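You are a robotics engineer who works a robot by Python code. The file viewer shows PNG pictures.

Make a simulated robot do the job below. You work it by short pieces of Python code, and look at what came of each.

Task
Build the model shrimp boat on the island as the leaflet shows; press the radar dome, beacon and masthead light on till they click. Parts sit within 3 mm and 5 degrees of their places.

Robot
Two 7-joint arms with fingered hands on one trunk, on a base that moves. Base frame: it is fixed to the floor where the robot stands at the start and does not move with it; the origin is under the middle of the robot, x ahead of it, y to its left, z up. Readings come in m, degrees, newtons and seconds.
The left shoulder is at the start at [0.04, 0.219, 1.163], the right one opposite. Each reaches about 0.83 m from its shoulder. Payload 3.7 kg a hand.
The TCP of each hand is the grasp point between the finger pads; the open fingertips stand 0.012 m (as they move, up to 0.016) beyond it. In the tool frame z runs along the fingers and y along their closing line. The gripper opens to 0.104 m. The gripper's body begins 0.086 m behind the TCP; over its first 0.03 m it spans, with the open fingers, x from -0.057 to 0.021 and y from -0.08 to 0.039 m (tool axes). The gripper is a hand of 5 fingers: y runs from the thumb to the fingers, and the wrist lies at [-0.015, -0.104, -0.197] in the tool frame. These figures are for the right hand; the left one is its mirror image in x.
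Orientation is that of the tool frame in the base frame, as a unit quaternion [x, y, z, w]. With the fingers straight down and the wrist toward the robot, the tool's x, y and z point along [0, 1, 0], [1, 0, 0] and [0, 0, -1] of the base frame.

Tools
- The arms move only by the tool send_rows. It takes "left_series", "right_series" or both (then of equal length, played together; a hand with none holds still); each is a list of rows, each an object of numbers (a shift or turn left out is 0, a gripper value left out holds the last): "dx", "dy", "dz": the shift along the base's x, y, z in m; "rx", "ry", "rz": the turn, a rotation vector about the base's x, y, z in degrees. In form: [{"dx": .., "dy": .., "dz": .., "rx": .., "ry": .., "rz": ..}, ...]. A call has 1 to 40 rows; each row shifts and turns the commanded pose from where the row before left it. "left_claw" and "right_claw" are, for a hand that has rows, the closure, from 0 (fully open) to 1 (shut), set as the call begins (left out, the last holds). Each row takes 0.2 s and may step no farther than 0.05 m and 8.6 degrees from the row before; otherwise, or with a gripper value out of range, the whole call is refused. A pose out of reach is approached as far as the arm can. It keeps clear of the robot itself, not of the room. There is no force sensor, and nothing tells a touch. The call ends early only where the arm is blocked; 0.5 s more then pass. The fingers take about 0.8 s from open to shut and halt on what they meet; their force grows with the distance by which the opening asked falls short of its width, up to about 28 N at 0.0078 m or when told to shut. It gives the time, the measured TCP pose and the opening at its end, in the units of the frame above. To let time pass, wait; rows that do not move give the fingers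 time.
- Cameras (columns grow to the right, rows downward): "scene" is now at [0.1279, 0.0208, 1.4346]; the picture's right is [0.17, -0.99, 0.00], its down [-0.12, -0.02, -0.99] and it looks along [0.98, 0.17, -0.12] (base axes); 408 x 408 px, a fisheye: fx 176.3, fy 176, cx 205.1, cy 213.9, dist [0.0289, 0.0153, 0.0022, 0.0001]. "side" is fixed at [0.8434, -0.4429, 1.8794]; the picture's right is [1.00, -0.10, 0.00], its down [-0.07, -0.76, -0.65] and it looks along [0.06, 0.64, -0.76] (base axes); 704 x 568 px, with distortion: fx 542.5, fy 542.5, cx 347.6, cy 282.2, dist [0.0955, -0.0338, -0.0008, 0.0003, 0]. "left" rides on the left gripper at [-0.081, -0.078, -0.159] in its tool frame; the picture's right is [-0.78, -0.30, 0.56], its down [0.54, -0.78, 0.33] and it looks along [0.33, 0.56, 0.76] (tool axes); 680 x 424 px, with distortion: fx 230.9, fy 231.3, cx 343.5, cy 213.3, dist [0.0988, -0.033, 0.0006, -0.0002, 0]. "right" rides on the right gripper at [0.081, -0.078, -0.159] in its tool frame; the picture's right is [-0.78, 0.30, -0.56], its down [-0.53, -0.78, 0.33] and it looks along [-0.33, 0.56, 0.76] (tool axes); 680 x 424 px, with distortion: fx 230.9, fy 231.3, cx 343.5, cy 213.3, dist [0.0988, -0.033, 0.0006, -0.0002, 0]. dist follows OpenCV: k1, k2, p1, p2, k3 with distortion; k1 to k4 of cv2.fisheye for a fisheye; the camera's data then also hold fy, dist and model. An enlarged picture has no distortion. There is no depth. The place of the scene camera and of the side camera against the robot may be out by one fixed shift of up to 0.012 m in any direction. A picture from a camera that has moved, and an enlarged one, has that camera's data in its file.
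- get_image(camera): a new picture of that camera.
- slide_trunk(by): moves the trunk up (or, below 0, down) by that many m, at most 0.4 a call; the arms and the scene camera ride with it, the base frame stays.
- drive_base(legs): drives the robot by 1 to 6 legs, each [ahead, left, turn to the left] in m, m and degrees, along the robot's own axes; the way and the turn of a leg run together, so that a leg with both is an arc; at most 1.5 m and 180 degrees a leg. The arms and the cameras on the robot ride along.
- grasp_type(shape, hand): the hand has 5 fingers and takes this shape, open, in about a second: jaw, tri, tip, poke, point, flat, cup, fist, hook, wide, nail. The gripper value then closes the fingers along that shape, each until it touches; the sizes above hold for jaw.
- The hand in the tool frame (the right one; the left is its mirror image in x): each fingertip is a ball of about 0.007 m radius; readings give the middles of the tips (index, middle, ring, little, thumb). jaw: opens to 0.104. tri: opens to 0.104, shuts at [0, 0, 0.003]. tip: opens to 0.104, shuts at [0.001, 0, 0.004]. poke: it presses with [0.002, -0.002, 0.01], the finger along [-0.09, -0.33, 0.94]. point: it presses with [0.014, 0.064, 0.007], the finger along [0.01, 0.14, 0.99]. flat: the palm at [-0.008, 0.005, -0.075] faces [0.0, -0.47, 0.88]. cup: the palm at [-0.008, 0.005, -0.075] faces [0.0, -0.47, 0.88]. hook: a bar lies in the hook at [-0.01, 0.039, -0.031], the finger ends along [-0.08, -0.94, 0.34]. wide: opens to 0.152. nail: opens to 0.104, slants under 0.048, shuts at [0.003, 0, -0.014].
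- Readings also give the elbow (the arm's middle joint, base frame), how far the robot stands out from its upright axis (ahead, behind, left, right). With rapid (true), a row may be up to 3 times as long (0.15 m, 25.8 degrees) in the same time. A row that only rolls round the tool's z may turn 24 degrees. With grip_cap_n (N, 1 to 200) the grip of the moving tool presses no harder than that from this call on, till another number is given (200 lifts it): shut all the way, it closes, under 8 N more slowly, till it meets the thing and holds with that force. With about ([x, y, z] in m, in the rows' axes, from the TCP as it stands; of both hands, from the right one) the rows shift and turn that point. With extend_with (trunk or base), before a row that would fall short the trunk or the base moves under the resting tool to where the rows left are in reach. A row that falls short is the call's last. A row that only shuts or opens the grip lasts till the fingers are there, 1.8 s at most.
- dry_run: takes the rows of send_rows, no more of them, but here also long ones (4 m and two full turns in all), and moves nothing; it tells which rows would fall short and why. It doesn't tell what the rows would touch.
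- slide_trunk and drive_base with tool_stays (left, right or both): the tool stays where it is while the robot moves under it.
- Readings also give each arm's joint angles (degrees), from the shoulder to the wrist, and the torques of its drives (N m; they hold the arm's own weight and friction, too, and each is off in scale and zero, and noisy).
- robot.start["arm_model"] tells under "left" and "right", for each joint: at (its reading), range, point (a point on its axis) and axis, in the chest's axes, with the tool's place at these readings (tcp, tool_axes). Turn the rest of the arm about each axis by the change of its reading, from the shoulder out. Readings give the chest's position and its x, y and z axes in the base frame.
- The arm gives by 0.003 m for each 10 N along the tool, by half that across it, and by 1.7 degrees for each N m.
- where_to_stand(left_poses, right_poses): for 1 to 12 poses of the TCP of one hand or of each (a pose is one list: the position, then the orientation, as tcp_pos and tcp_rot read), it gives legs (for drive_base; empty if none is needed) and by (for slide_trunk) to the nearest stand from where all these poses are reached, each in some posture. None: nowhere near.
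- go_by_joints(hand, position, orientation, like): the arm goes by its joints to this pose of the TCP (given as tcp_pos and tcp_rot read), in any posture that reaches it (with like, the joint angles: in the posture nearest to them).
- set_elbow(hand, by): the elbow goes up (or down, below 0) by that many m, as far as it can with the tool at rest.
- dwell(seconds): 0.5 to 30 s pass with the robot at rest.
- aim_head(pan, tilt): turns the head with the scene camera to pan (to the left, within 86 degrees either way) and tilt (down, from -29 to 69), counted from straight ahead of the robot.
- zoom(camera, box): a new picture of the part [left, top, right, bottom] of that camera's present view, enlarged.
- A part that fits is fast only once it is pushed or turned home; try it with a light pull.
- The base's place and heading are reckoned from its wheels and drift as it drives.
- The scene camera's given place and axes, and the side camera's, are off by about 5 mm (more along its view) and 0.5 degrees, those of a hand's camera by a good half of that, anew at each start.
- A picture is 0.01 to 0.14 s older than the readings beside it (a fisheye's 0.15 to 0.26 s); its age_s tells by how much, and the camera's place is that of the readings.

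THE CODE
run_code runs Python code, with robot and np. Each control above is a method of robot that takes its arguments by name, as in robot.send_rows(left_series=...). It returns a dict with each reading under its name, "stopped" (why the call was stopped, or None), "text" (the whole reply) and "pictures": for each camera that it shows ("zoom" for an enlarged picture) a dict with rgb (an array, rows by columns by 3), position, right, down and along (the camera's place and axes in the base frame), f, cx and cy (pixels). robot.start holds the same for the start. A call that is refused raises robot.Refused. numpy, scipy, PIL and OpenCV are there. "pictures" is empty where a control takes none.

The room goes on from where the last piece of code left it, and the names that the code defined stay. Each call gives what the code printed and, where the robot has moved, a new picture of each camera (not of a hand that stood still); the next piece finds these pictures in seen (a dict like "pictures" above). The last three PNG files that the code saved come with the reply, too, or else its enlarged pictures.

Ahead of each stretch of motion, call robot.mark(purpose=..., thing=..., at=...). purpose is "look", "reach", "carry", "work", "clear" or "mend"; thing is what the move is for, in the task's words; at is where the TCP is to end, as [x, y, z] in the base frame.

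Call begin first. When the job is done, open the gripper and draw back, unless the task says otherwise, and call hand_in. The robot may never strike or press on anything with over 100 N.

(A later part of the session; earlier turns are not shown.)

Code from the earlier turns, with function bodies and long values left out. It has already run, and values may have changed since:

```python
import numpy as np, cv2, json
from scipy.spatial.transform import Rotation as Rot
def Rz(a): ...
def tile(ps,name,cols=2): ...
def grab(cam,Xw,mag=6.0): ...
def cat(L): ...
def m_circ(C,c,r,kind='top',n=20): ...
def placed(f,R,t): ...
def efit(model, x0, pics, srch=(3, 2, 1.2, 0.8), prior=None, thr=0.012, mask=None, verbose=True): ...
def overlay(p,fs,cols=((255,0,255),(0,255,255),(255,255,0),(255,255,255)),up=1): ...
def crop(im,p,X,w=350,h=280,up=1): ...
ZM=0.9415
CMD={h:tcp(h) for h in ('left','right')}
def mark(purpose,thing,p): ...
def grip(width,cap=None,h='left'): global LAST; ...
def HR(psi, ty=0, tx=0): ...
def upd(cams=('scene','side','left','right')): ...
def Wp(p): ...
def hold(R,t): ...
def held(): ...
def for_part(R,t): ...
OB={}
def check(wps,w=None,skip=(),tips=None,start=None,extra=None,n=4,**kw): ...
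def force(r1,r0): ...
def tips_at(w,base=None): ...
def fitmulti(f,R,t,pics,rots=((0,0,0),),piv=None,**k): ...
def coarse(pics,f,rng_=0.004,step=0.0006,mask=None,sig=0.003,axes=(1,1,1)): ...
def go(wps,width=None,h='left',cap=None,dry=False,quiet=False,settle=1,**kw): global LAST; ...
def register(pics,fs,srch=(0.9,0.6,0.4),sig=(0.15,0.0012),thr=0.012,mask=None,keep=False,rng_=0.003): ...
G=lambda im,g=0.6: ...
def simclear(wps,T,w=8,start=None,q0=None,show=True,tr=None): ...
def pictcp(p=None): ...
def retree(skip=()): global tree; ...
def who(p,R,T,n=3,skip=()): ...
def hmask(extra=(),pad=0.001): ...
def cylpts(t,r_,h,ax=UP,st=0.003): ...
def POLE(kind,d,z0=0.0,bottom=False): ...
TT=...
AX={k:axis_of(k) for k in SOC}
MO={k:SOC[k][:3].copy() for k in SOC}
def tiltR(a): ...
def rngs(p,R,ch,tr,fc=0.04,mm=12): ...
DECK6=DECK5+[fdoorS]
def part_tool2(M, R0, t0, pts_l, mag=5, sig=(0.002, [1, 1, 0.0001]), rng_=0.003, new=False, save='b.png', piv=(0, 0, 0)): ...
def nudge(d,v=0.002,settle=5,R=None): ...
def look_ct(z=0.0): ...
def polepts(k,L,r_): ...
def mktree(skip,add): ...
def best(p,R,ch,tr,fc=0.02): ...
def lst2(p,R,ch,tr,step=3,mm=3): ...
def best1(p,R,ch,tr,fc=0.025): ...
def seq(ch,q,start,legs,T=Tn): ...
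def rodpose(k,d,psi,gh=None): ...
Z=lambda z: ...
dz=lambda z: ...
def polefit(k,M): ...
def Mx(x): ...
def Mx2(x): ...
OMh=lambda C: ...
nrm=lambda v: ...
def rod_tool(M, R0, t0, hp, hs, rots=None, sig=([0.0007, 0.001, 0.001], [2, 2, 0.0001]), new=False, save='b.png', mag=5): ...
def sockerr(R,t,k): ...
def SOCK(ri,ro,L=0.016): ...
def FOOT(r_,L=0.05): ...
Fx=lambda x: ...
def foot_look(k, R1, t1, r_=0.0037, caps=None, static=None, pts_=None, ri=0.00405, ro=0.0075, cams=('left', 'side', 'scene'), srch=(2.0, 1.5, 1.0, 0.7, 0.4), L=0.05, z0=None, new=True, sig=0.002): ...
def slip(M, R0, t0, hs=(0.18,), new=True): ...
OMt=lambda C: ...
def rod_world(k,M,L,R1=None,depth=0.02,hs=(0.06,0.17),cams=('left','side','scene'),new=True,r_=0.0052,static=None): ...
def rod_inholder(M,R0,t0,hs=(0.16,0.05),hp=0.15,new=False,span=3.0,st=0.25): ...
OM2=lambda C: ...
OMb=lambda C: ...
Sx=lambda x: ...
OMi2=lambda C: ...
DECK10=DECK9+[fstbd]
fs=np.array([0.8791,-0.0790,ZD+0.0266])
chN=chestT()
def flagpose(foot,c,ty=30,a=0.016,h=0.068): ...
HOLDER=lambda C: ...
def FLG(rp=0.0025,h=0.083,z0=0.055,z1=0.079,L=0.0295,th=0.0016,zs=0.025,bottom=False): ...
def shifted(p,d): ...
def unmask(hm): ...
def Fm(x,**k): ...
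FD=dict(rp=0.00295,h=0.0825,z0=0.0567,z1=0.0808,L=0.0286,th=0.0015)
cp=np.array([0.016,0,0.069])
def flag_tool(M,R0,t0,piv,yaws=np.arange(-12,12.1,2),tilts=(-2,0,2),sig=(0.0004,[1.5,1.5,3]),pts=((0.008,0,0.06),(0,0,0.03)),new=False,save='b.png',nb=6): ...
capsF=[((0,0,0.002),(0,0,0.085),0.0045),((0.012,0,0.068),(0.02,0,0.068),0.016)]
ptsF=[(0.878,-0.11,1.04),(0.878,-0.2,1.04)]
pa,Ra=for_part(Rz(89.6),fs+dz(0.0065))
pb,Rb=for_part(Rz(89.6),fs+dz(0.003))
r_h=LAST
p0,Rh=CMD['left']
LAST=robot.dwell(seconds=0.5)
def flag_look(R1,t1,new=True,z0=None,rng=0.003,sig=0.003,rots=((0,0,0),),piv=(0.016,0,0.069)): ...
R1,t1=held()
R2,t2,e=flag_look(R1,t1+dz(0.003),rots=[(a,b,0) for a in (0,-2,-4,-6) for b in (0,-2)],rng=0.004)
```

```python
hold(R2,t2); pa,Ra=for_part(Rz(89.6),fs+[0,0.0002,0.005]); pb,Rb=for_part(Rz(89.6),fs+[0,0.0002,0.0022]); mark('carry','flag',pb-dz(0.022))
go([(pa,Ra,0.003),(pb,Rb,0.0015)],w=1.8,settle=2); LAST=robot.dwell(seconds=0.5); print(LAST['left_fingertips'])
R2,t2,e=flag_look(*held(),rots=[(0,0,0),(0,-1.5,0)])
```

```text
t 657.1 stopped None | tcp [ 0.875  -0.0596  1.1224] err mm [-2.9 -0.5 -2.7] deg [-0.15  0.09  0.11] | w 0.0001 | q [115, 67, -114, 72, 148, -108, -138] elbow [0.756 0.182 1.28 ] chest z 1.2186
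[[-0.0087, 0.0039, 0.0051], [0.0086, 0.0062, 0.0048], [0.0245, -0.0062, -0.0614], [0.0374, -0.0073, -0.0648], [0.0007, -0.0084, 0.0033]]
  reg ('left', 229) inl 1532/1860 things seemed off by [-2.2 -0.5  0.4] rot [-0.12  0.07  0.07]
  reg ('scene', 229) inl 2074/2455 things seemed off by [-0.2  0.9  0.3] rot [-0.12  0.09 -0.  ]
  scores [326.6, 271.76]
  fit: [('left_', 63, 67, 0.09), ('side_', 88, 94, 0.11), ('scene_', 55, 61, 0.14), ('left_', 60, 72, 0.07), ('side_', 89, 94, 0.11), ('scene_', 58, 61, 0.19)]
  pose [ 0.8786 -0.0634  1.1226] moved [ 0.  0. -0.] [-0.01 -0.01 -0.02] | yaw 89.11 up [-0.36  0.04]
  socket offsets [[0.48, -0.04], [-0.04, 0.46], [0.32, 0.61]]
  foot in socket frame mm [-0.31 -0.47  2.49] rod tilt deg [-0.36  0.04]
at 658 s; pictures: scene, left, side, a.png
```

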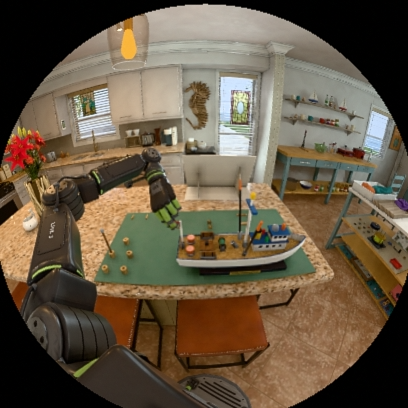

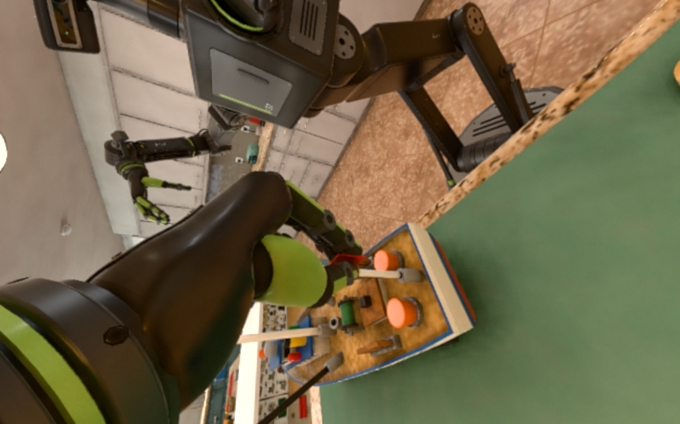

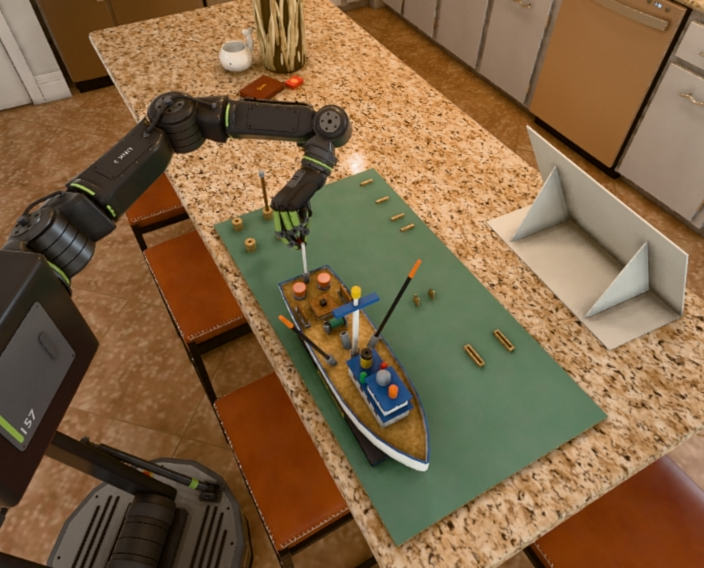

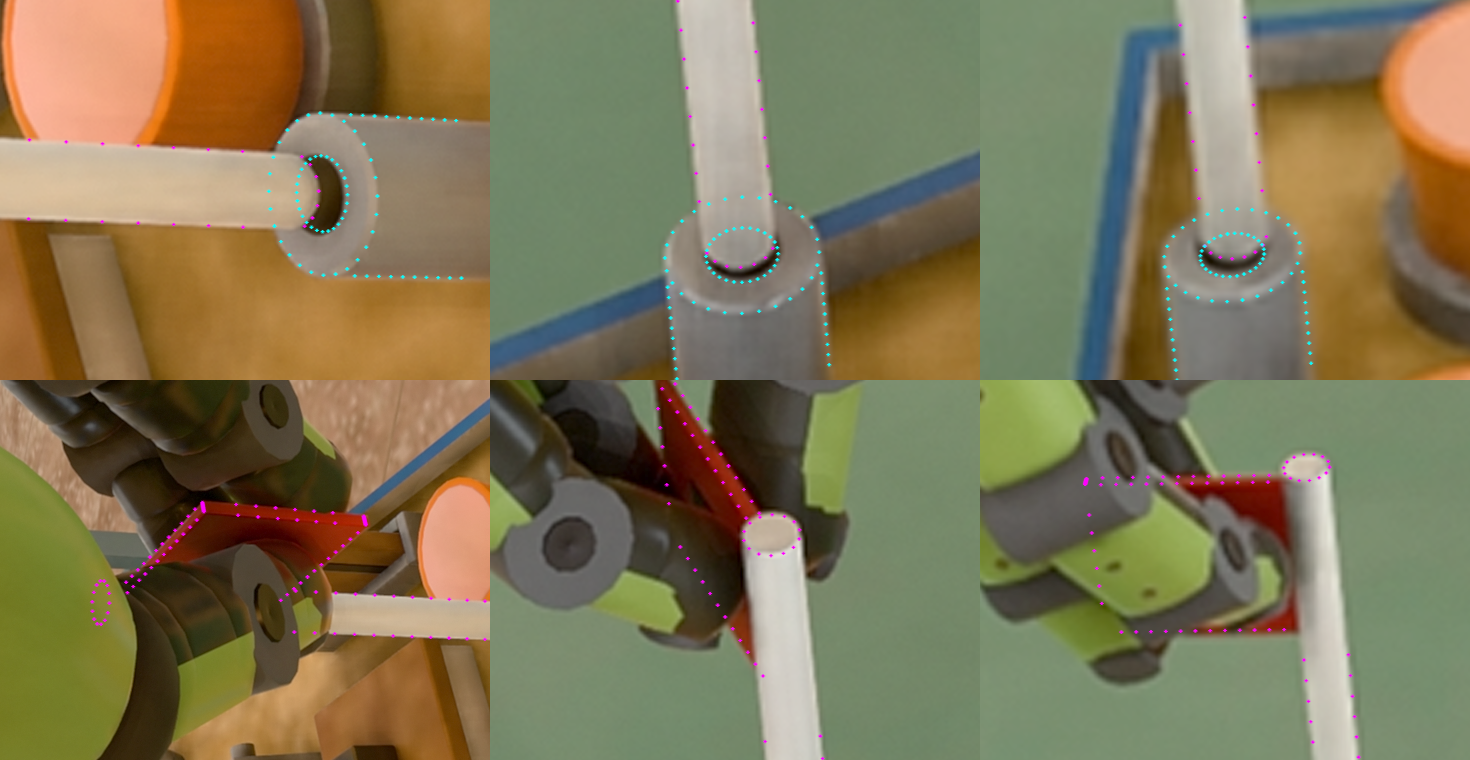

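```python
hold(R2,t2); nudge([0.0001,0.0005,-0.0014],v=0.001,settle=2); LAST=robot.dwell(seconds=0.5); print(LAST['left_fingertips'])
R2,t2,e=flag_look(*held(),rng=0.0015)
```

```text
t 658.7 stopped None | tcp [ 0.8751 -0.0597  1.1225] err mm [-3.  -1.1 -1.2] deg [-0.15  0.09  0.11] | w 0.0001 | q [115, 67, -114, 72, 148, -108, -138] elbow [0.754 0.186 1.276] chest z 1.2186
[[-0.0087, 0.0039, 0.0051], [0.0086, 0.0062, 0.0048], [0.0245, -0.0062, -0.0614], [0.0374, -0.0073, -0.0648], [0.0007, -0.0084, 0.0033]]
  reg ('left', 230) inl 1523/1865 things seemed off by [-1.8 -0.3  0.6] rot [-0.08  0.11  0.09]
  reg ('scene', 230) inl 2067/2445 things seemed off by [-0.2  0.9  0.3] rot [-0.11  0.09  0.  ]
  scores [323.88]
  fit: [('left_', 70, 76, 0.09), ('side_', 86, 93, 0.12), ('scene_', 51, 59, 0.18), ('left_', 64, 71, 0.06), ('side_', 88, 93, 0.11), ('scene_', 47, 59, 0.17)]
  pose [ 0.8788 -0.0629  1.1214] moved [ 0. -0. -0.] [0.01 0.01 0.02] | yaw 89.41 up [-0.25 -0.01]
  socket offsets [[0.45, 0.09], [-0.02, 0.52], [0.23, 0.75]]
  foot in socket frame mm [-0.18  0.16  1.32] rod tilt deg [-0.25 -0.01]
at 659 s; pictures: scene, side, a.png
```

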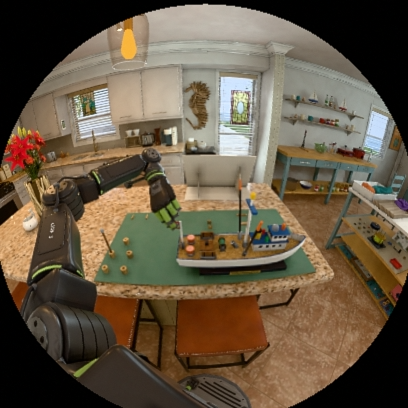

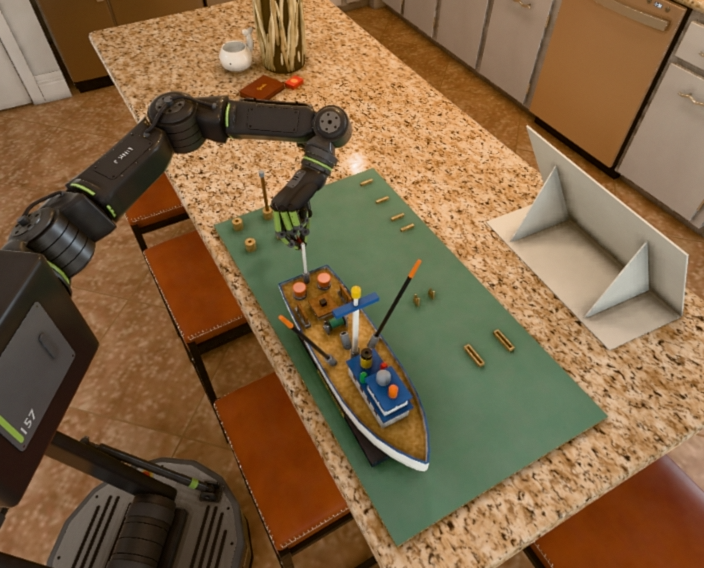

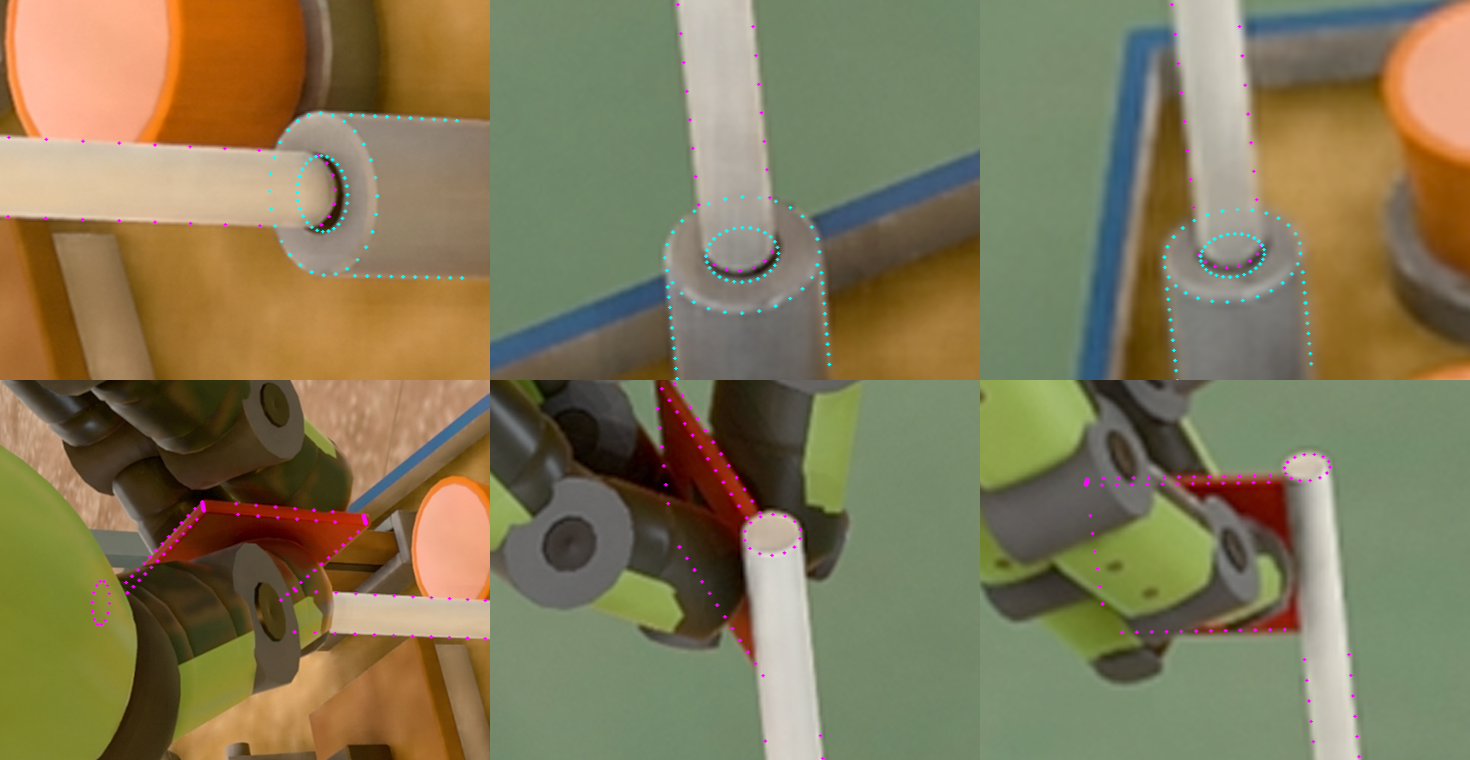

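```python
hold(R2,t2); r_h=LAST; nudge([0.00005,0.0,-0.0035],v=0.001,settle=2); force(LAST,r_h); print(LAST['left_fingertips'])
R2,t2,e=flag_look(*held(),rng=0.002,z0=0.005)
```

```text
t 660.9 stopped None | tcp [ 0.8757 -0.0577  1.1174] err mm [-2.4  0.9 -2.7] deg [-0.15  0.09  0.11] | w 0.0001 | q [115, 67, -114, 72, 148, -108, -138] elbow [0.754 0.182 1.275] chest z 1.2186
  dtorque [ 0.19  0.93  0.07 -0.08  0.01 -0.02  0.05] force on hand ~ [-0.1 -2.  -0.9]
[[-0.0087, 0.0039, 0.0051], [0.0086, 0.0062, 0.0048], [0.0245, -0.0062, -0.0614], [0.0374, -0.0073, -0.0648], [0.0007, -0.0084, 0.0033]]
  reg ('left', 231) inl 1445/1813 things seemed off by [-0.7 -1.  -0.9] rot [-0.06  0.06  0.15]
  reg ('scene', 231) inl 2080/2447 things seemed off by [-0.2  0.8  0.3] rot [-0.1   0.08 -0.  ]
  scores [300.34]
  fit: [('left_', 53, 56, 0.06), ('side_', 76, 87, 0.12), ('scene_', 53, 56, 0.16), ('left_', 52, 57, 0.07), ('side_', 77, 86, 0.11), ('scene_', 54, 56, 0.23)]
  pose [ 0.8792 -0.0627  1.1173] moved [ 0. -0.  0.] [ 0.01 -0.   -0.01] | yaw 89.43 up [-0.27 -0.08]
  socket offsets [[0.5, -0.01], [-0.02, 0.52], [0.27, 0.74]]
  foot in socket frame mm [ 0.23  0.39 -2.79] rod tilt deg [-0.27 -0.08]
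at 661 s; pictures: scene, left, side, a.png
```

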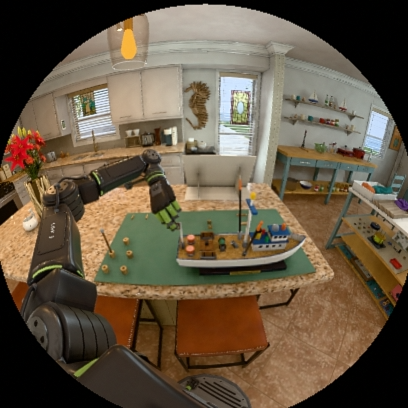

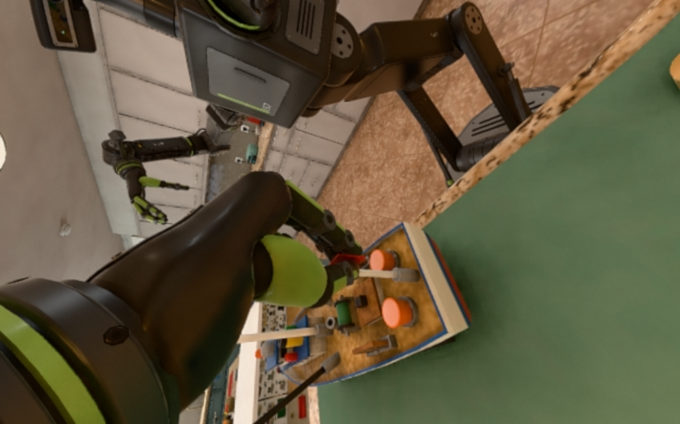

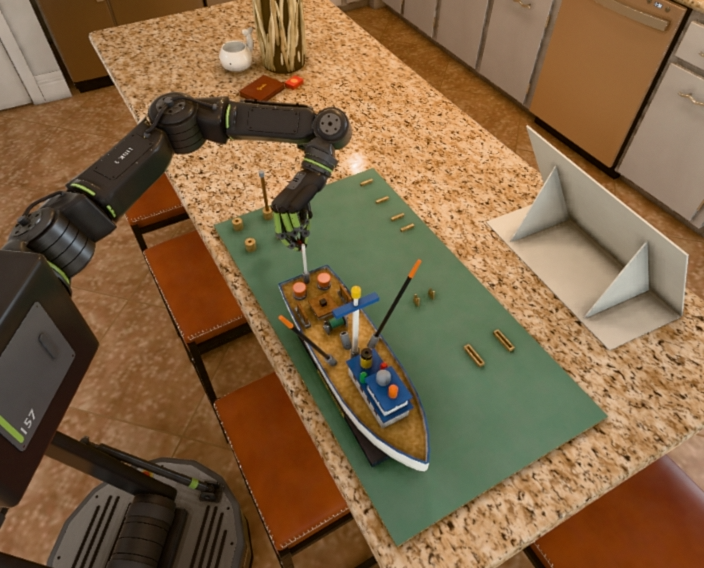

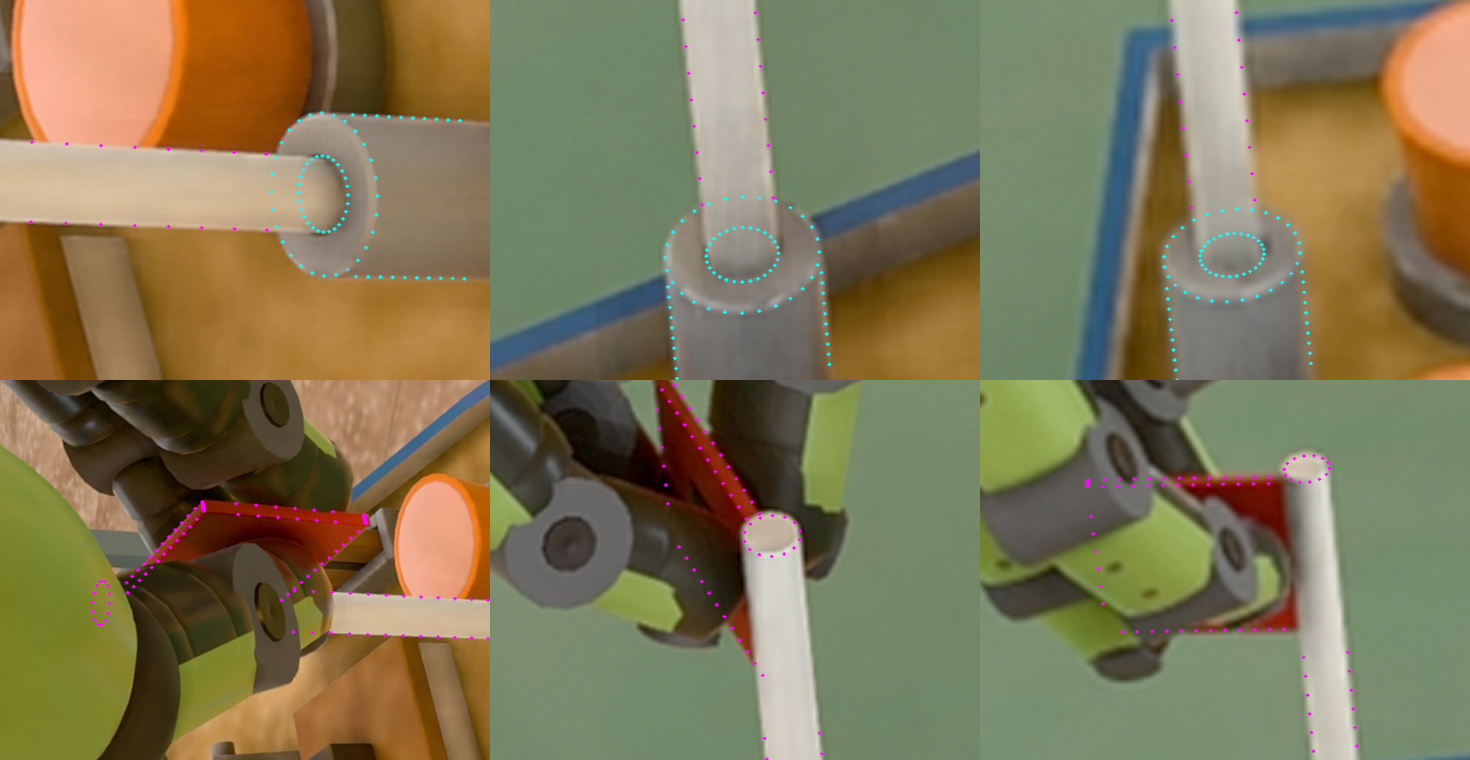

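```python
hold(R2,t2); r_h=LAST; nudge([-0.0001,-0.0003,-0.0175],v=0.0035,settle=2); force(LAST,r_h); LAST=robot.dwell(seconds=0.5); print(LAST['left_fingertips'])
R1,t1=held(); R2,t2,e=flag_look(R1,t1,rng=0.003,z0=0.023); print('expected depth',(1000*(t1-fs)).round(1))
pc,Rc_=pictcp(); print('flag in tool',(1000*Rc_.T@(t2+R2@cp-pc)).round(1))
```

```text
t 663.0 stopped None | tcp [ 0.8748 -0.0589  1.1016] err mm [-3.2  0.  -1. ] deg [-0.15  0.09  0.11] | w 0.0001 | q [112, 68, -114, 73, 147, -106, -140] elbow [0.757 0.182 1.273] chest z 1.2186
  dtorque [-0.05 -0.03 -0.19  0.19  0.02 -0.08  0.  ] force on hand ~ [ 0.6 -0.   0.2]
[[-0.0086, 0.0039, 0.0038], [0.0072, 0.0065, 0.0029], [0.0245, -0.0062, -0.0614], [0.0374, -0.0073, -0.0648], [-0.0003, -0.0083, 0.0034]]
  reg ('left', 232) inl 1307/1628 things seemed off by [-1.4  0.1  0.7] rot [-0.01  0.15  0.09]
  reg ('scene', 232) inl 2074/2449 things seemed off by [-0.3  0.8  0.3] rot [-0.1   0.08 -0.  ]
  scores [299.47]
  fit: [('left_', 49, 50, 0.05), ('side_', 79, 87, 0.1), ('scene_', 57, 57, 0.19), ('left_', 51, 53, 0.05), ('side_', 75, 85, 0.11), ('scene_', 55, 57, 0.22)]
  pose [ 0.8787 -0.0624  1.1005] moved [-0.  0.  0.] [-0.02 -0.   -0.01] | yaw 91.94 up [0.65 0.79]
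  socket offsets [[-0.16, -0.01], [-0.04, 0.51], [0.27, 0.81]]
  foot in socket frame mm [ -0.6   -0.34 -19.33] rod tilt deg [0.65 0.79]
expected depth [  0.1   0.1 -20.3]
flag in tool [ 2.5 -1.4  3.2]
at 664 s; pictures: scene, left, side, a.png
```

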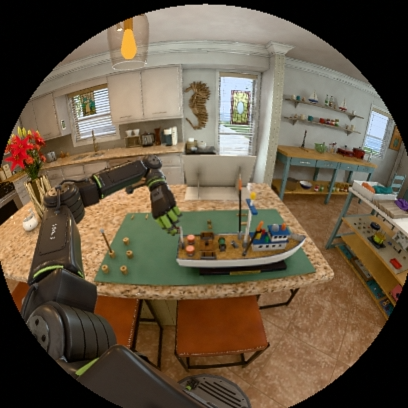

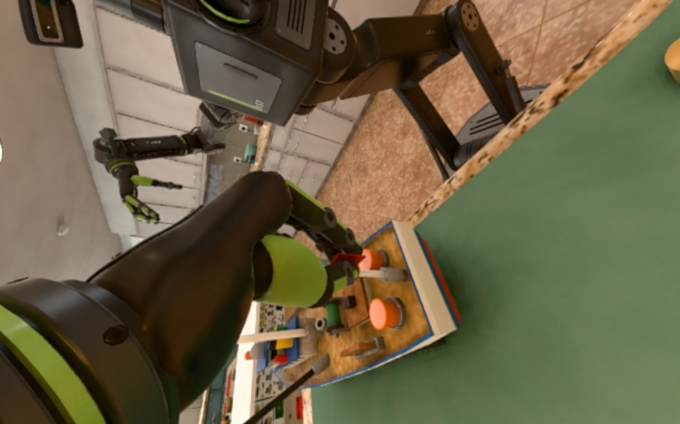

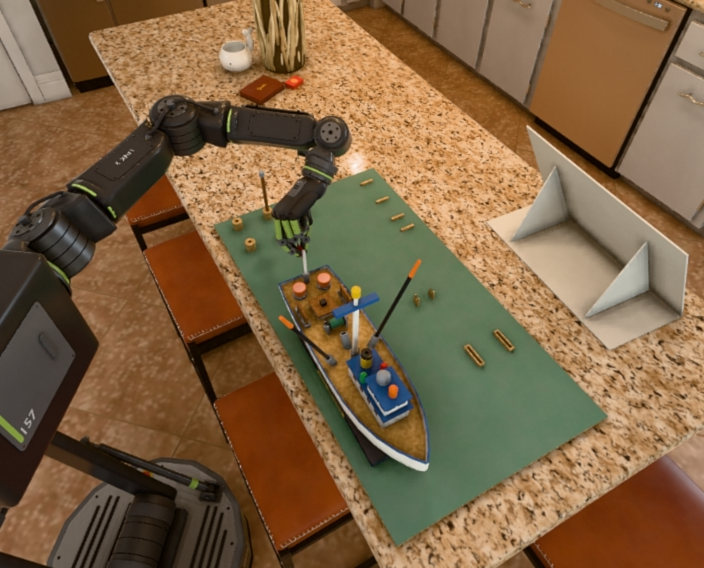

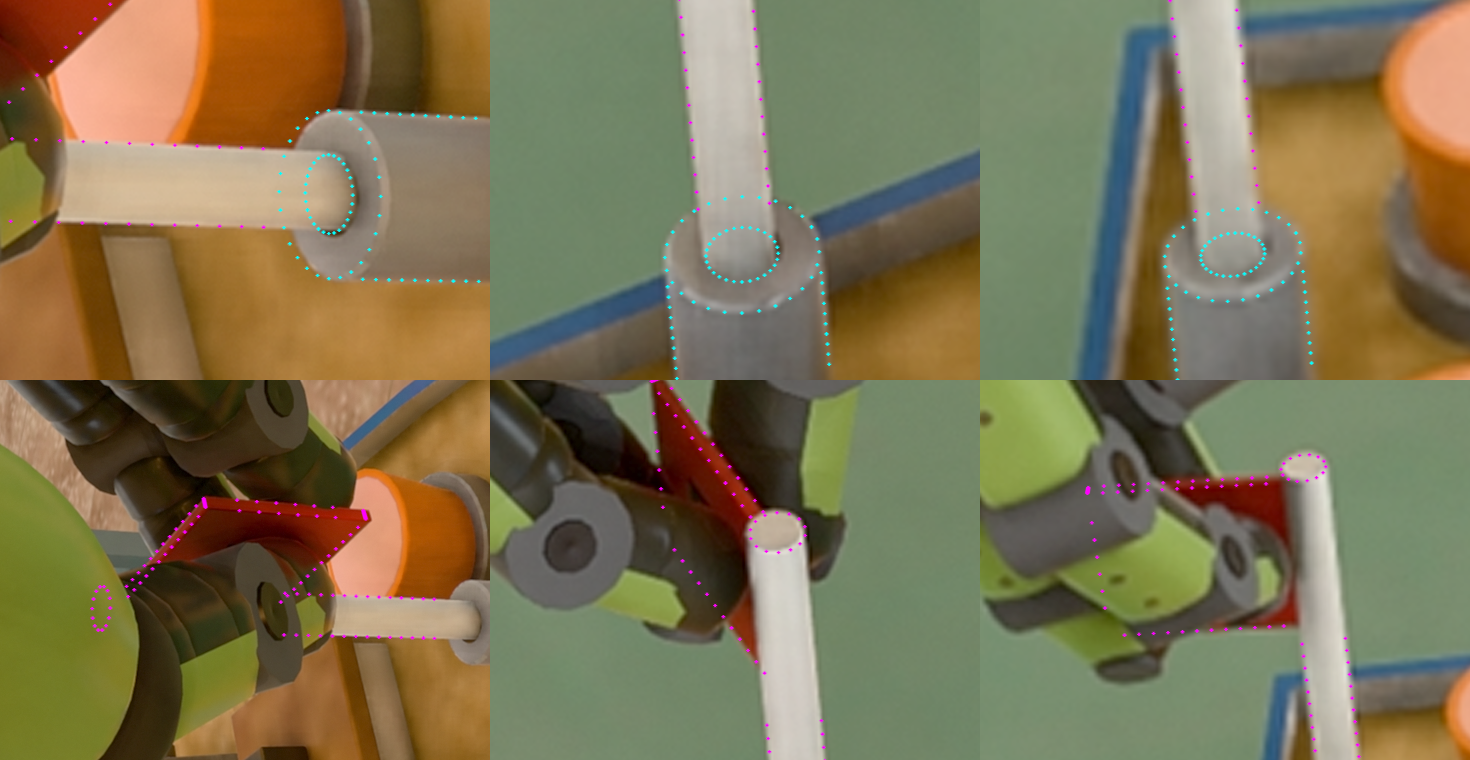

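```python
p0,R0=CMD['left']; mark('clear','flag',p0+[0,0.03,0.03]); grip(0.016); LAST=robot.dwell(seconds=0.5)
RF,tF,e=flag_look(R2,t2,rng=0.002,z0=0.023,rots=[(0,0,c) for c in (0,-3,3,-6,6)],piv=(0,0,0.06))
```

```text
t 664.7 stopped None | tcp [ 0.8747 -0.0589  1.1017] err mm [-3.3  0.1 -0.9] deg [-0.15  0.09  0.11] | w 0.0163 | q [112, 68, -114, 73, 147, -106, -140] elbow [0.757 0.182 1.273] chest z 1.2186
tips [[-0.0084, 0.0151, 0.0043], [0.008, 0.0148, 0.004], [0.0244, -0.0067, -0.056], [0.0356, -0.0088, -0.0628], [-0.0008, -0.016, 0.0032]]
  reg ('left', 233) inl 1133/1417 things seemed off by [-1.4  0.1  0.7] rot [0.   0.12 0.09]
  reg ('scene', 233) inl 2060/2450 things seemed off by [-0.2  0.8  0.3] rot [-0.1   0.08 -0.01]
  scores [314.64, 314.59, 246.08, 243.27, 239.71]
  fit: [('left_', 52, 59, 0.04), ('side_', 84, 95, 0.07), ('scene_', 52, 57, 0.21), ('left_', 49, 49, 0.05), ('side_', 86, 95, 0.08), ('scene_', 51, 57, 0.19)]
  pose [ 0.8788 -0.078   1.0907] moved [-0. -0. -0.] [ 0.01 -0.02 -0.03] | yaw 89.33 up [-0.64  1.22]
  socket offsets [[-0.12, -0.06], [-0.01, 0.5], [0.27, 0.77]]
  foot in socket frame mm [  0.34  -0.28 -20.37] rod tilt deg [-0.64  1.22]
at 665 s; pictures: scene, left, side, a.png
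```

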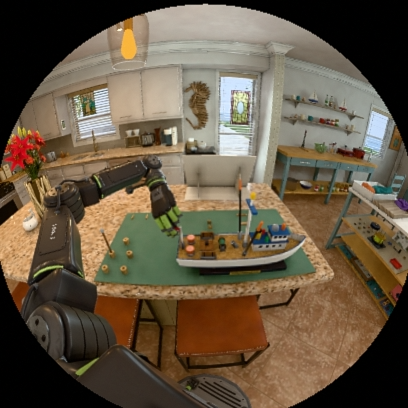

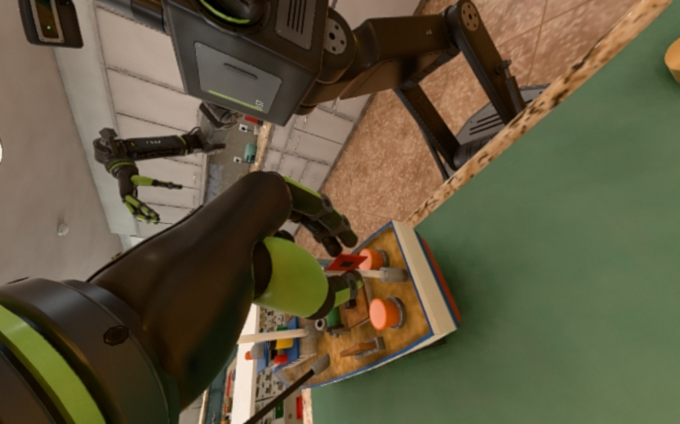

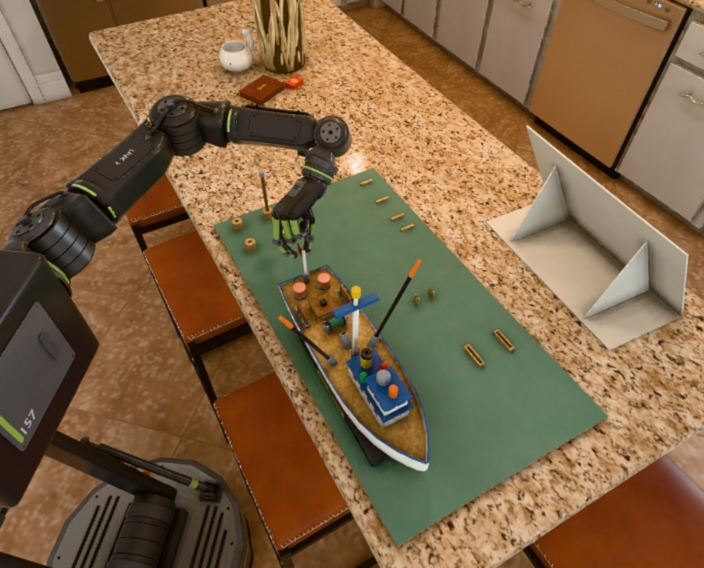

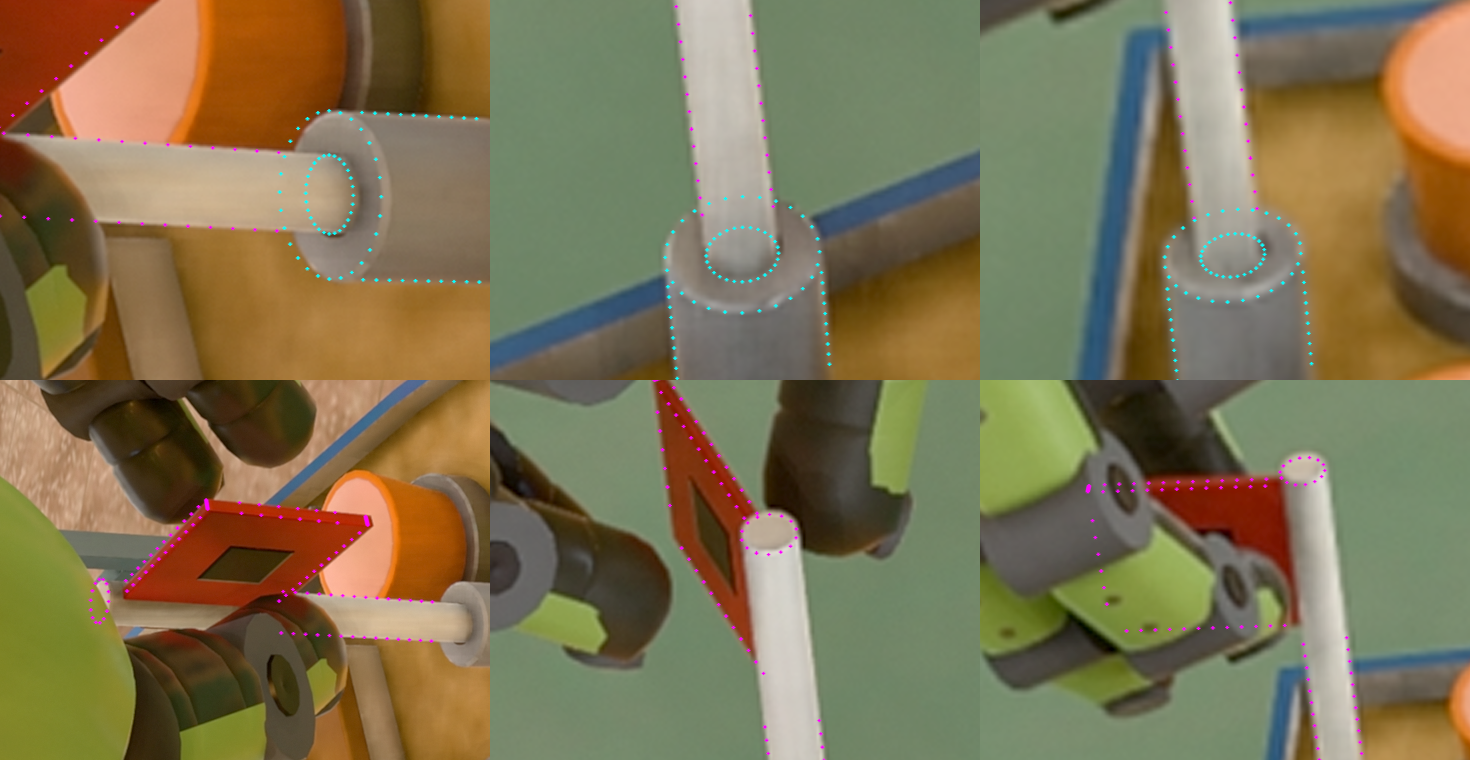

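```python
OB['flag']=np.vstack([cylpts(tF,0.003,0.0825,RF[:,2]),np.array([tF+RF@np.array([x_,0,z_]) for x_ in np.linspace(0.003,0.0286,10) for z_ in np.linspace(0.0567,0.0808,9)])]); fflag=placed(FLG(**FD,zs=0.023),RF,tF); DECK11=DECK10+[fflag]; retree()
T=np.array(LAST['left_fingertips']); pc,Rc_=pictcp(); p0,R0=CMD['left']; off=pc-p0; print((1000*off).round(1),who(pc,Rc_,T))
dB=(0.0043,0.1263,0.138,0.0061); BMo=POLE('boom',dB,0.026)
RoM,toM=polefit('boom',BMo); print('cap',toM+RoM[:,2]*0.132)
psi=-70; Rg=HR(psi); pg=toM+RoM[:,2]*0.1325-Rg@np.array([0,0.0005,0.0037])+[0.0005,0.0005,0.001]; ph=pg+dz(0.026)
toB=[(p0+[0,0.016,0.012],R0,0.012),(p0+[0,0.05,0.03],R0,0.025),(np.array([0.895,0.11,1.15]),HR(-115,12)),(ph+[0,-0.02,0.025],Rg),(ph,Rg,0.015)]
check([(w[0]+off,)+w[1:] for w in toB],tips=T,start=(p0+off,R0)); simclear(toB,tips_at(0.022,TT)); go(toB,dry=True,w=8)
aB=AX['boom']; mB=MO['boom']; trB=mktree(('boomH_rod',),())
for psi2 in (-120,-105,-90,-75,-60):
    print(psi2,[who(mB+(0.1362+d)*aB,tiltR(aB)@HR(psi2),tips_at(0.024,TT),2,skip=('boomH_rod',)) for d in (-0.022,)],rngs(mB+0.15*aB,tiltR(aB)@HR(psi2),chN,trB))
```

```text
[-0.6  0.1 -0.2] [(6, 'flag', 11), (42, 'flagsock', 11), (53, 'basP', 11)]
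  fit: [('side', 75, 76, 0.06), ('side', 74, 76, 0.07), ('scene', 75, 76, 0.18), ('scene', 75, 76, 0.18)]
  pose [0.9125 0.2209 0.9422] moved [0.1 0.4 0.7] [ 0.01 -0.47 -0.  ] | yaw 0.00 up [-0.04 -0.12]
cap [0.9124 0.2206 1.0742]
  clearances mm (pose/25,capsule): [('flag', 6, 1, 11), ('boomH_rod', 16, 24, 1), ('flagsock', 44, 0, 11), ('basP', 56, 0, 11)]
22 rows (hand,caps,forearm,table,joint): [(8, 11, 160, 233, 9), (8, 11, 168, 238, 9), (12, 11, 180, 246, 8), (26, 3, 191, 256, 6), (40, 3, 187, 263, 5), (50, 3, 182, 267, 6), (61, 3, 178, 270, 8), (73, 3, 176, 274, 9), (86, 3, 174, 276, 9), (99, 3, 174, 262, 9), (113, 3, 176, 253, 9), (112, 11, 181, 249, 9), (99, 11, 183, 244, 10), (85, 11, 183, 239, 10), (71, 11, 183, 235, 10), (59, 11, 184, 232, 11), (49, 11, 185, 229, 11), (42, 11, 187, 228, 12), (34, 11, 187, 226, 12), (25, 11, 184, 224, 13), (20, 11, 181, 223, 13), (18, 1, 180, 222, 13)]
  end q [139, 107, -104, 75, 102, -101, -58] elbow [0.629 0.305 1.171] wrist [0.891 0.325 1.302]
22 every row is in reach
-120 [[(65, 'flag', 10), (71, 'ct', 2)]] -147..-96 m33
-105 [[(62, 'flag', 10), (69, 'ct', 2)]] -138..-96 m41
-90 [[(61, 'flag', 10), (70, 'ct', 0)]] -129..-90 m42
-75 [[(62, 'flag', 10), (69, 'ct', 0)]] -119..-93 m35
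-60 [[(66, 'flag', 10), (71, 'ct', 0)]] -111..-96 m29
at 665 s; pictures: scene, side, 3370_zoom.png, 3371_zoom.png, 3372_zoom.png
```

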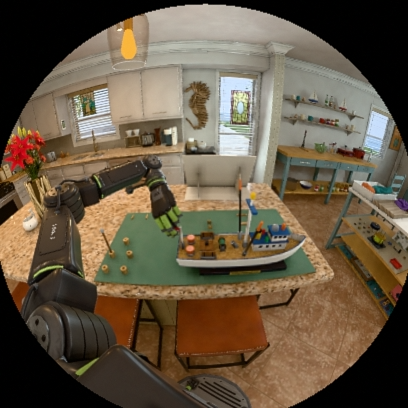

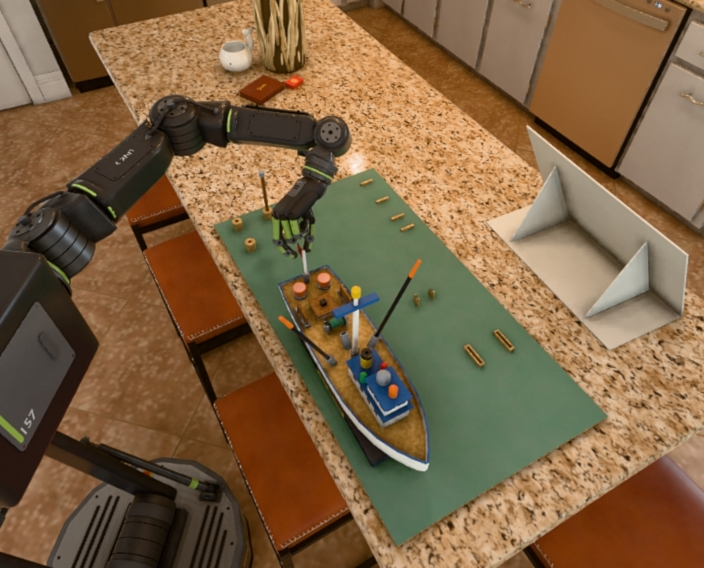

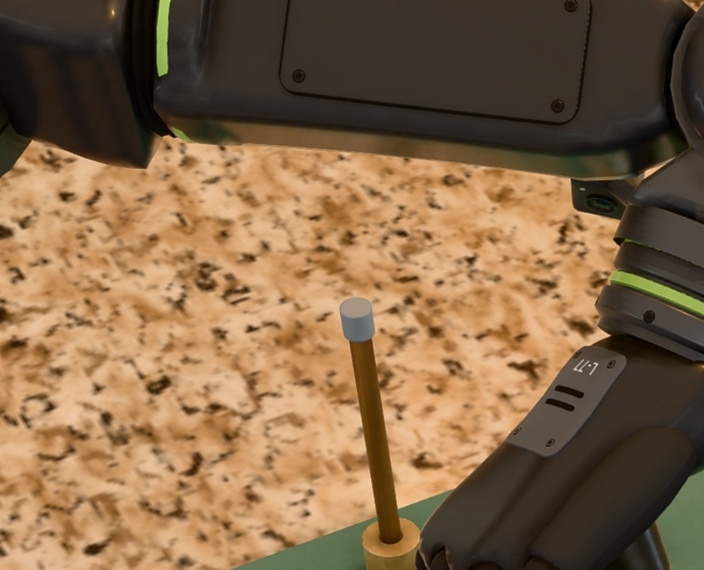

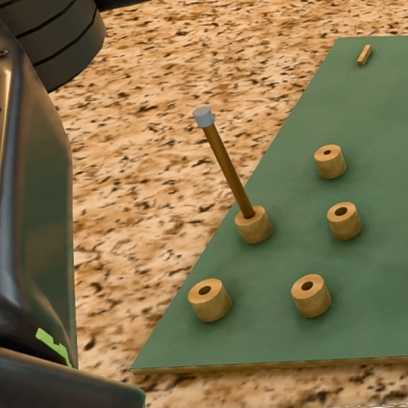

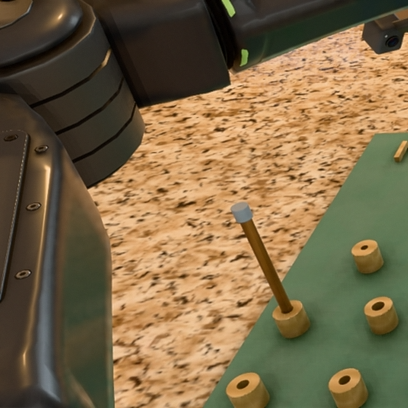

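```python
psi=-60; Rg=HR(psi); pg=toM+RoM[:,2]*0.1325-Rg@np.array([0,0.0005,0.0037])+[0.001,0.0005,0.001]; ph=pg+dz(0.026)
toB=[(p0+[0,0.016,0.008],R0,0.012),(p0+[0,0.042,0.014],R0,0.025),(np.array([0.89,0.07,1.125]),HR(-120,18)),(ph+[0,-0.03,0.025],HR(-64,2)),(ph,Rg,0.015)]
check([(w[0]+off,)+w[1:] for w in toB],tips=T,start=(p0+off,R0)); simclear(toB,tips_at(0.022,TT))
if go(toB,dry=True,w=8):
    go(toB[:2],settle=0,w=8,ease=False); mark('reach','boom',ph); go(toB[2:],width=0.024,w=8,settle=3); LAST=robot.dwell(seconds=0.5)
    upd(); pc,Rc_=pictcp(); print('hand-cmd',(1000*(pc-CMD['left'][0])).round(1))
    hm=hmask(); pl=[grab('left',toM+dz(h),6) for h in (0.115,0.04)]
    def Mx3(x):
        R=Rot.from_rotvec([x[2],x[3],0]).as_matrix(); t=np.array([toM[0]+x[0],toM[1]+x[1],ZM+x[8]]); rod=POLE('boom',(0.0043+x[4],0.1263+x[5],0.1387+x[6],0.0061+x[7]),0.026)
        return placed(lambda C:cat([rod(C),HOLDER(C)]),R,t)
    x0=np.zeros(9); x0[:3]=coarse(pl,Mx3(x0),0.005,0.0005,hm,sig=0.004,axes=np.array([True,True,False]))
    x=efit(Mx3,x0,pl,srch=(2.0,1.2,0.8,0.5),mask=hm,prior=[0.004,0.004,0.004,0.004,0.0005,0.001,0.0003,0.0005,0.0005],thr=0.012); print((1000*x).round(2))
    tile([G(overlay(p,[Mx3(x)]),0.75) for p in pl],'b.png',2)
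    R=Rot.from_rotvec([x[2],x[3],0]).as_matrix(); t=np.array([toM[0]+x[0],toM[1]+x[1],ZM+x[8]]); print('cap in tool',(1000*Rc_.T@(t+R[:,2]*0.1325-pc)).round(1))
```

```text
clearances mm (pose/25,capsule): [('flag', 6, 1, 11), ('boomH_rod', 16, 24, 1), ('flagsock', 44, 0, 11), ('basP', 55, 0, 11)]
22 rows (hand,caps,forearm,table,joint): [(8, 11, 160, 232, 9), (8, 11, 168, 236, 9), (13, 3, 180, 242, 8), (23, 3, 181, 246, 8), (31, 3, 173, 249, 9), (40, 3, 168, 251, 10), (49, 3, 164, 254, 10), (59, 3, 161, 257, 12), (70, 3, 160, 249, 15), (80, 3, 161, 235, 16), (89, 2, 162, 224, 16), (101, 2, 163, 218, 16), (97, 11, 165, 213, 15), (82, 11, 167, 210, 14), (68, 11, 170, 207, 14), (56, 11, 174, 206, 13), (47, 11, 178, 206, 13), (40, 11, 181, 206, 13), (32, 11, 182, 205, 12), (23, 11, 179, 203, 12), (19, 11, 177, 201, 13), (18, 1, 177, 201, 13)]
  end q [150, 110, -107, 81, 94, -102, -47] elbow [0.627 0.299 1.145] wrist [0.874 0.32  1.302]
22 every row is in reach
t 666.3 stopped None | tcp [ 0.875  -0.0171  1.1154] err mm [-3.  -0.2 -1.3] deg [-0.24  0.08  0.38] | w 0.0164 | q [114, 72, -113, 72, 145, -112, -141] elbow [0.743 0.207 1.266] chest z 1.2168
t 671.2 stopped None | tcp [0.9113 0.2241 1.1029] err mm [-1.9  2.6 -2.5] deg [-0.1   0.02 -0.02] | w 0.0228 | q [128, 108, -96, 79, 102, -94, -50] elbow [0.611 0.308 1.176] chest z 1.2167
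hand-cmd [-1.2  2.3 -2.2]
  fit: [('left', 125, 125, 0.03), ('left', 124, 125, 0.03)]
[-2.23 -0.24 -0.53  1.13  0.01  0.29 -0.16  0.    0.3 ]
cap in tool [-2.9  1.9 28.9]
at 672 s; pictures: scene, left, side, b.png
```

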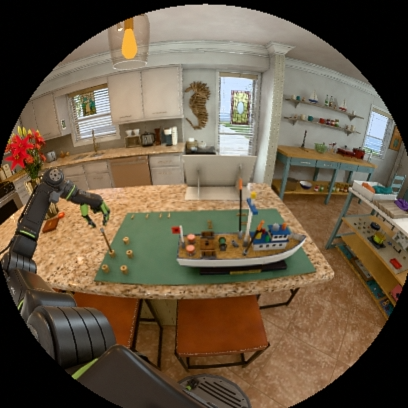

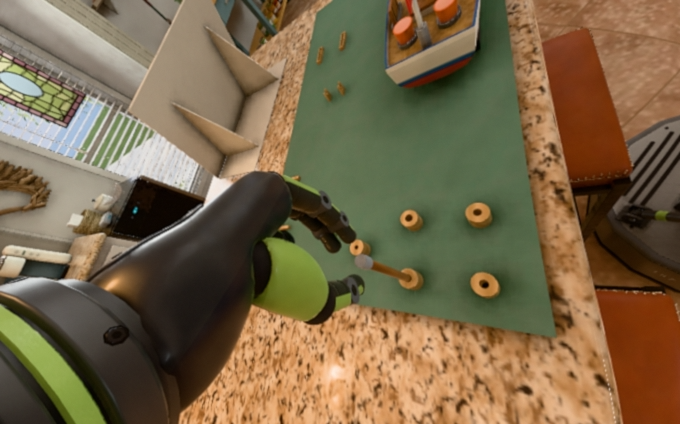

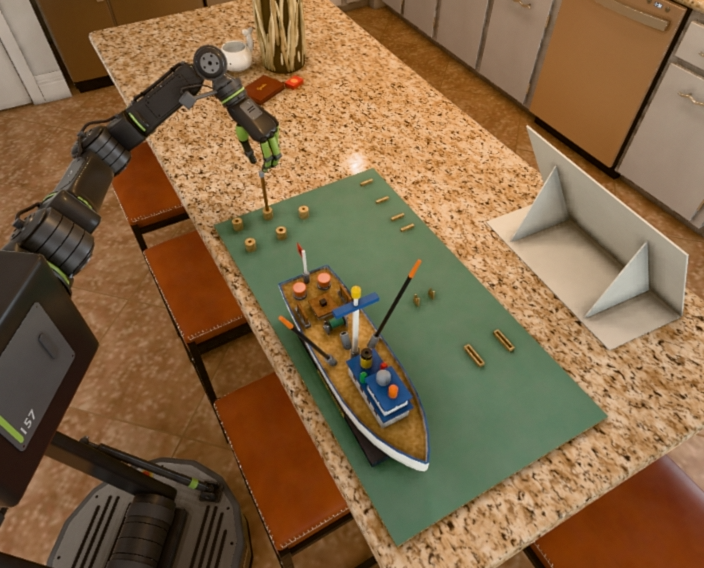

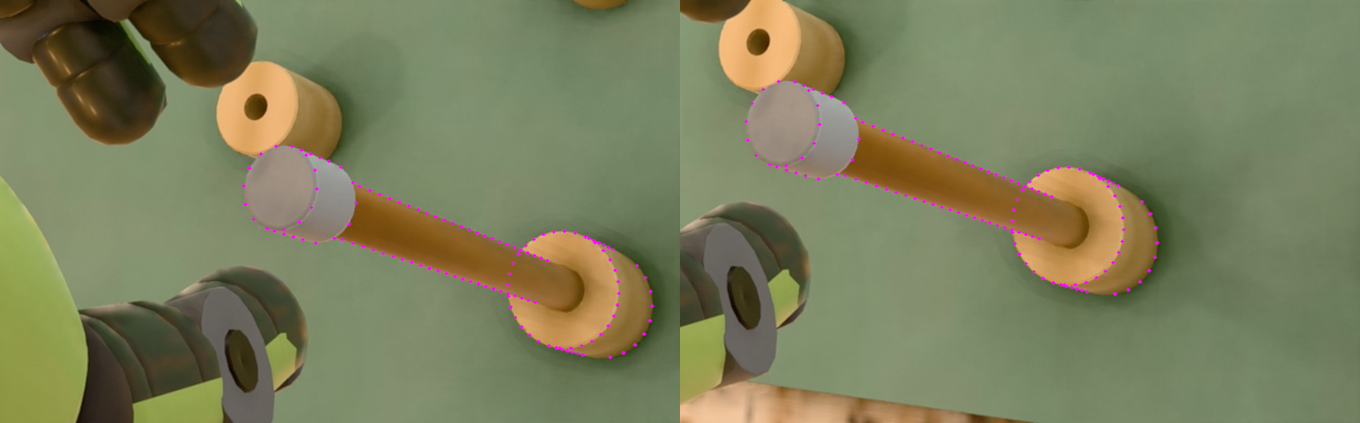

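```python
dB=(0.0043,0.1266,0.1385,0.0061); BMo=POLE('boom',dB,0.026); BMh=lambda C:cat([BMo(C),HOLDER(C)]); R_,t_=Rc_.T@R,Rc_.T@(t-pc)
p0=CMD['left'][0]; dl=np.array([-0.0029,0.0009,0.025]); d_=Rg@np.array([dl[0],dl[1],0]); pg=p0+Rg@dl
mark('reach','boom',pg); go([(p0+d_+dz(-0.008),Rg,0.008),(pg,Rg,0.01)],settle=3)
R_,t_=part_tool2(BMh,R_,t_-dl,[(0,0,0.115),(0,0,0.04)],sig=([0.002,0.002,0.001],[0.4,0.4,1e-4]),piv=(0,0,0.1325),new=True)
e_=t_+R_[:,2]*0.1325; print((1000*e_).round(1))
if abs(e_[0])<0.001 and abs(e_[1]-0.001)<0.0015 and abs(e_[2]-0.004)<0.0015:
    grip(0.0,cap=3); BMo2=lambda C:cat([BMo(C),m_circ(C,(0,0,dB[2]),dB[3],'top',30)]); R_,t_=rod_inholder(BMo2,R_,t_,hs=(0.115,0.04),hp=0.1325,new=True,span=2.0)
```

```text
t 673.3 stopped None | tcp [0.909 0.221 1.078] err mm [-2.2  1.7 -2.4] deg [-0.1   0.02 -0.02] | w 0.0228 | q [127, 111, -99, 81, 103, -91, -51] elbow [0.603 0.311 1.168] chest z 1.2167
  fit: [('left', 118, 123, 0.04), ('left', 120, 123, 0.05)]
  pose [0.0004 0.0008 0.0053] moved [ 0.5 -0.2  1.5] [ 0.03 -0.11 -0.  ] | yaw 30.00 up [0.29 0.29]
[0.4 0.8 5.3]
t 674.8 stopped None | tcp [0.909  0.2209 1.078 ] err mm [-2.1  1.5 -2.4] deg [-0.1   0.02 -0.02] | w 0.0035 | q [127, 111, -99, 81, 103, -91, -51] elbow [0.603 0.311 1.168] chest z 1.2167
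tips [[-0.0093, 0.0088, 0.0043], [0.0095, 0.0089, 0.0039], [0.0249, -0.007, -0.0588], [0.0357, -0.0083, -0.066], [0.0, -0.0092, 0.0037]]
   [(107, [0.4, 2.1, 5.4]), (106, [0.4, 2.1, 5.4]), (106, [0.4, 2.1, 5.4]), (106, [0.4, 2.1, 5.4]), (90, [0.7, 2.6, 5.4])]
at 675 s; pictures: scene, left, side, b.png
```

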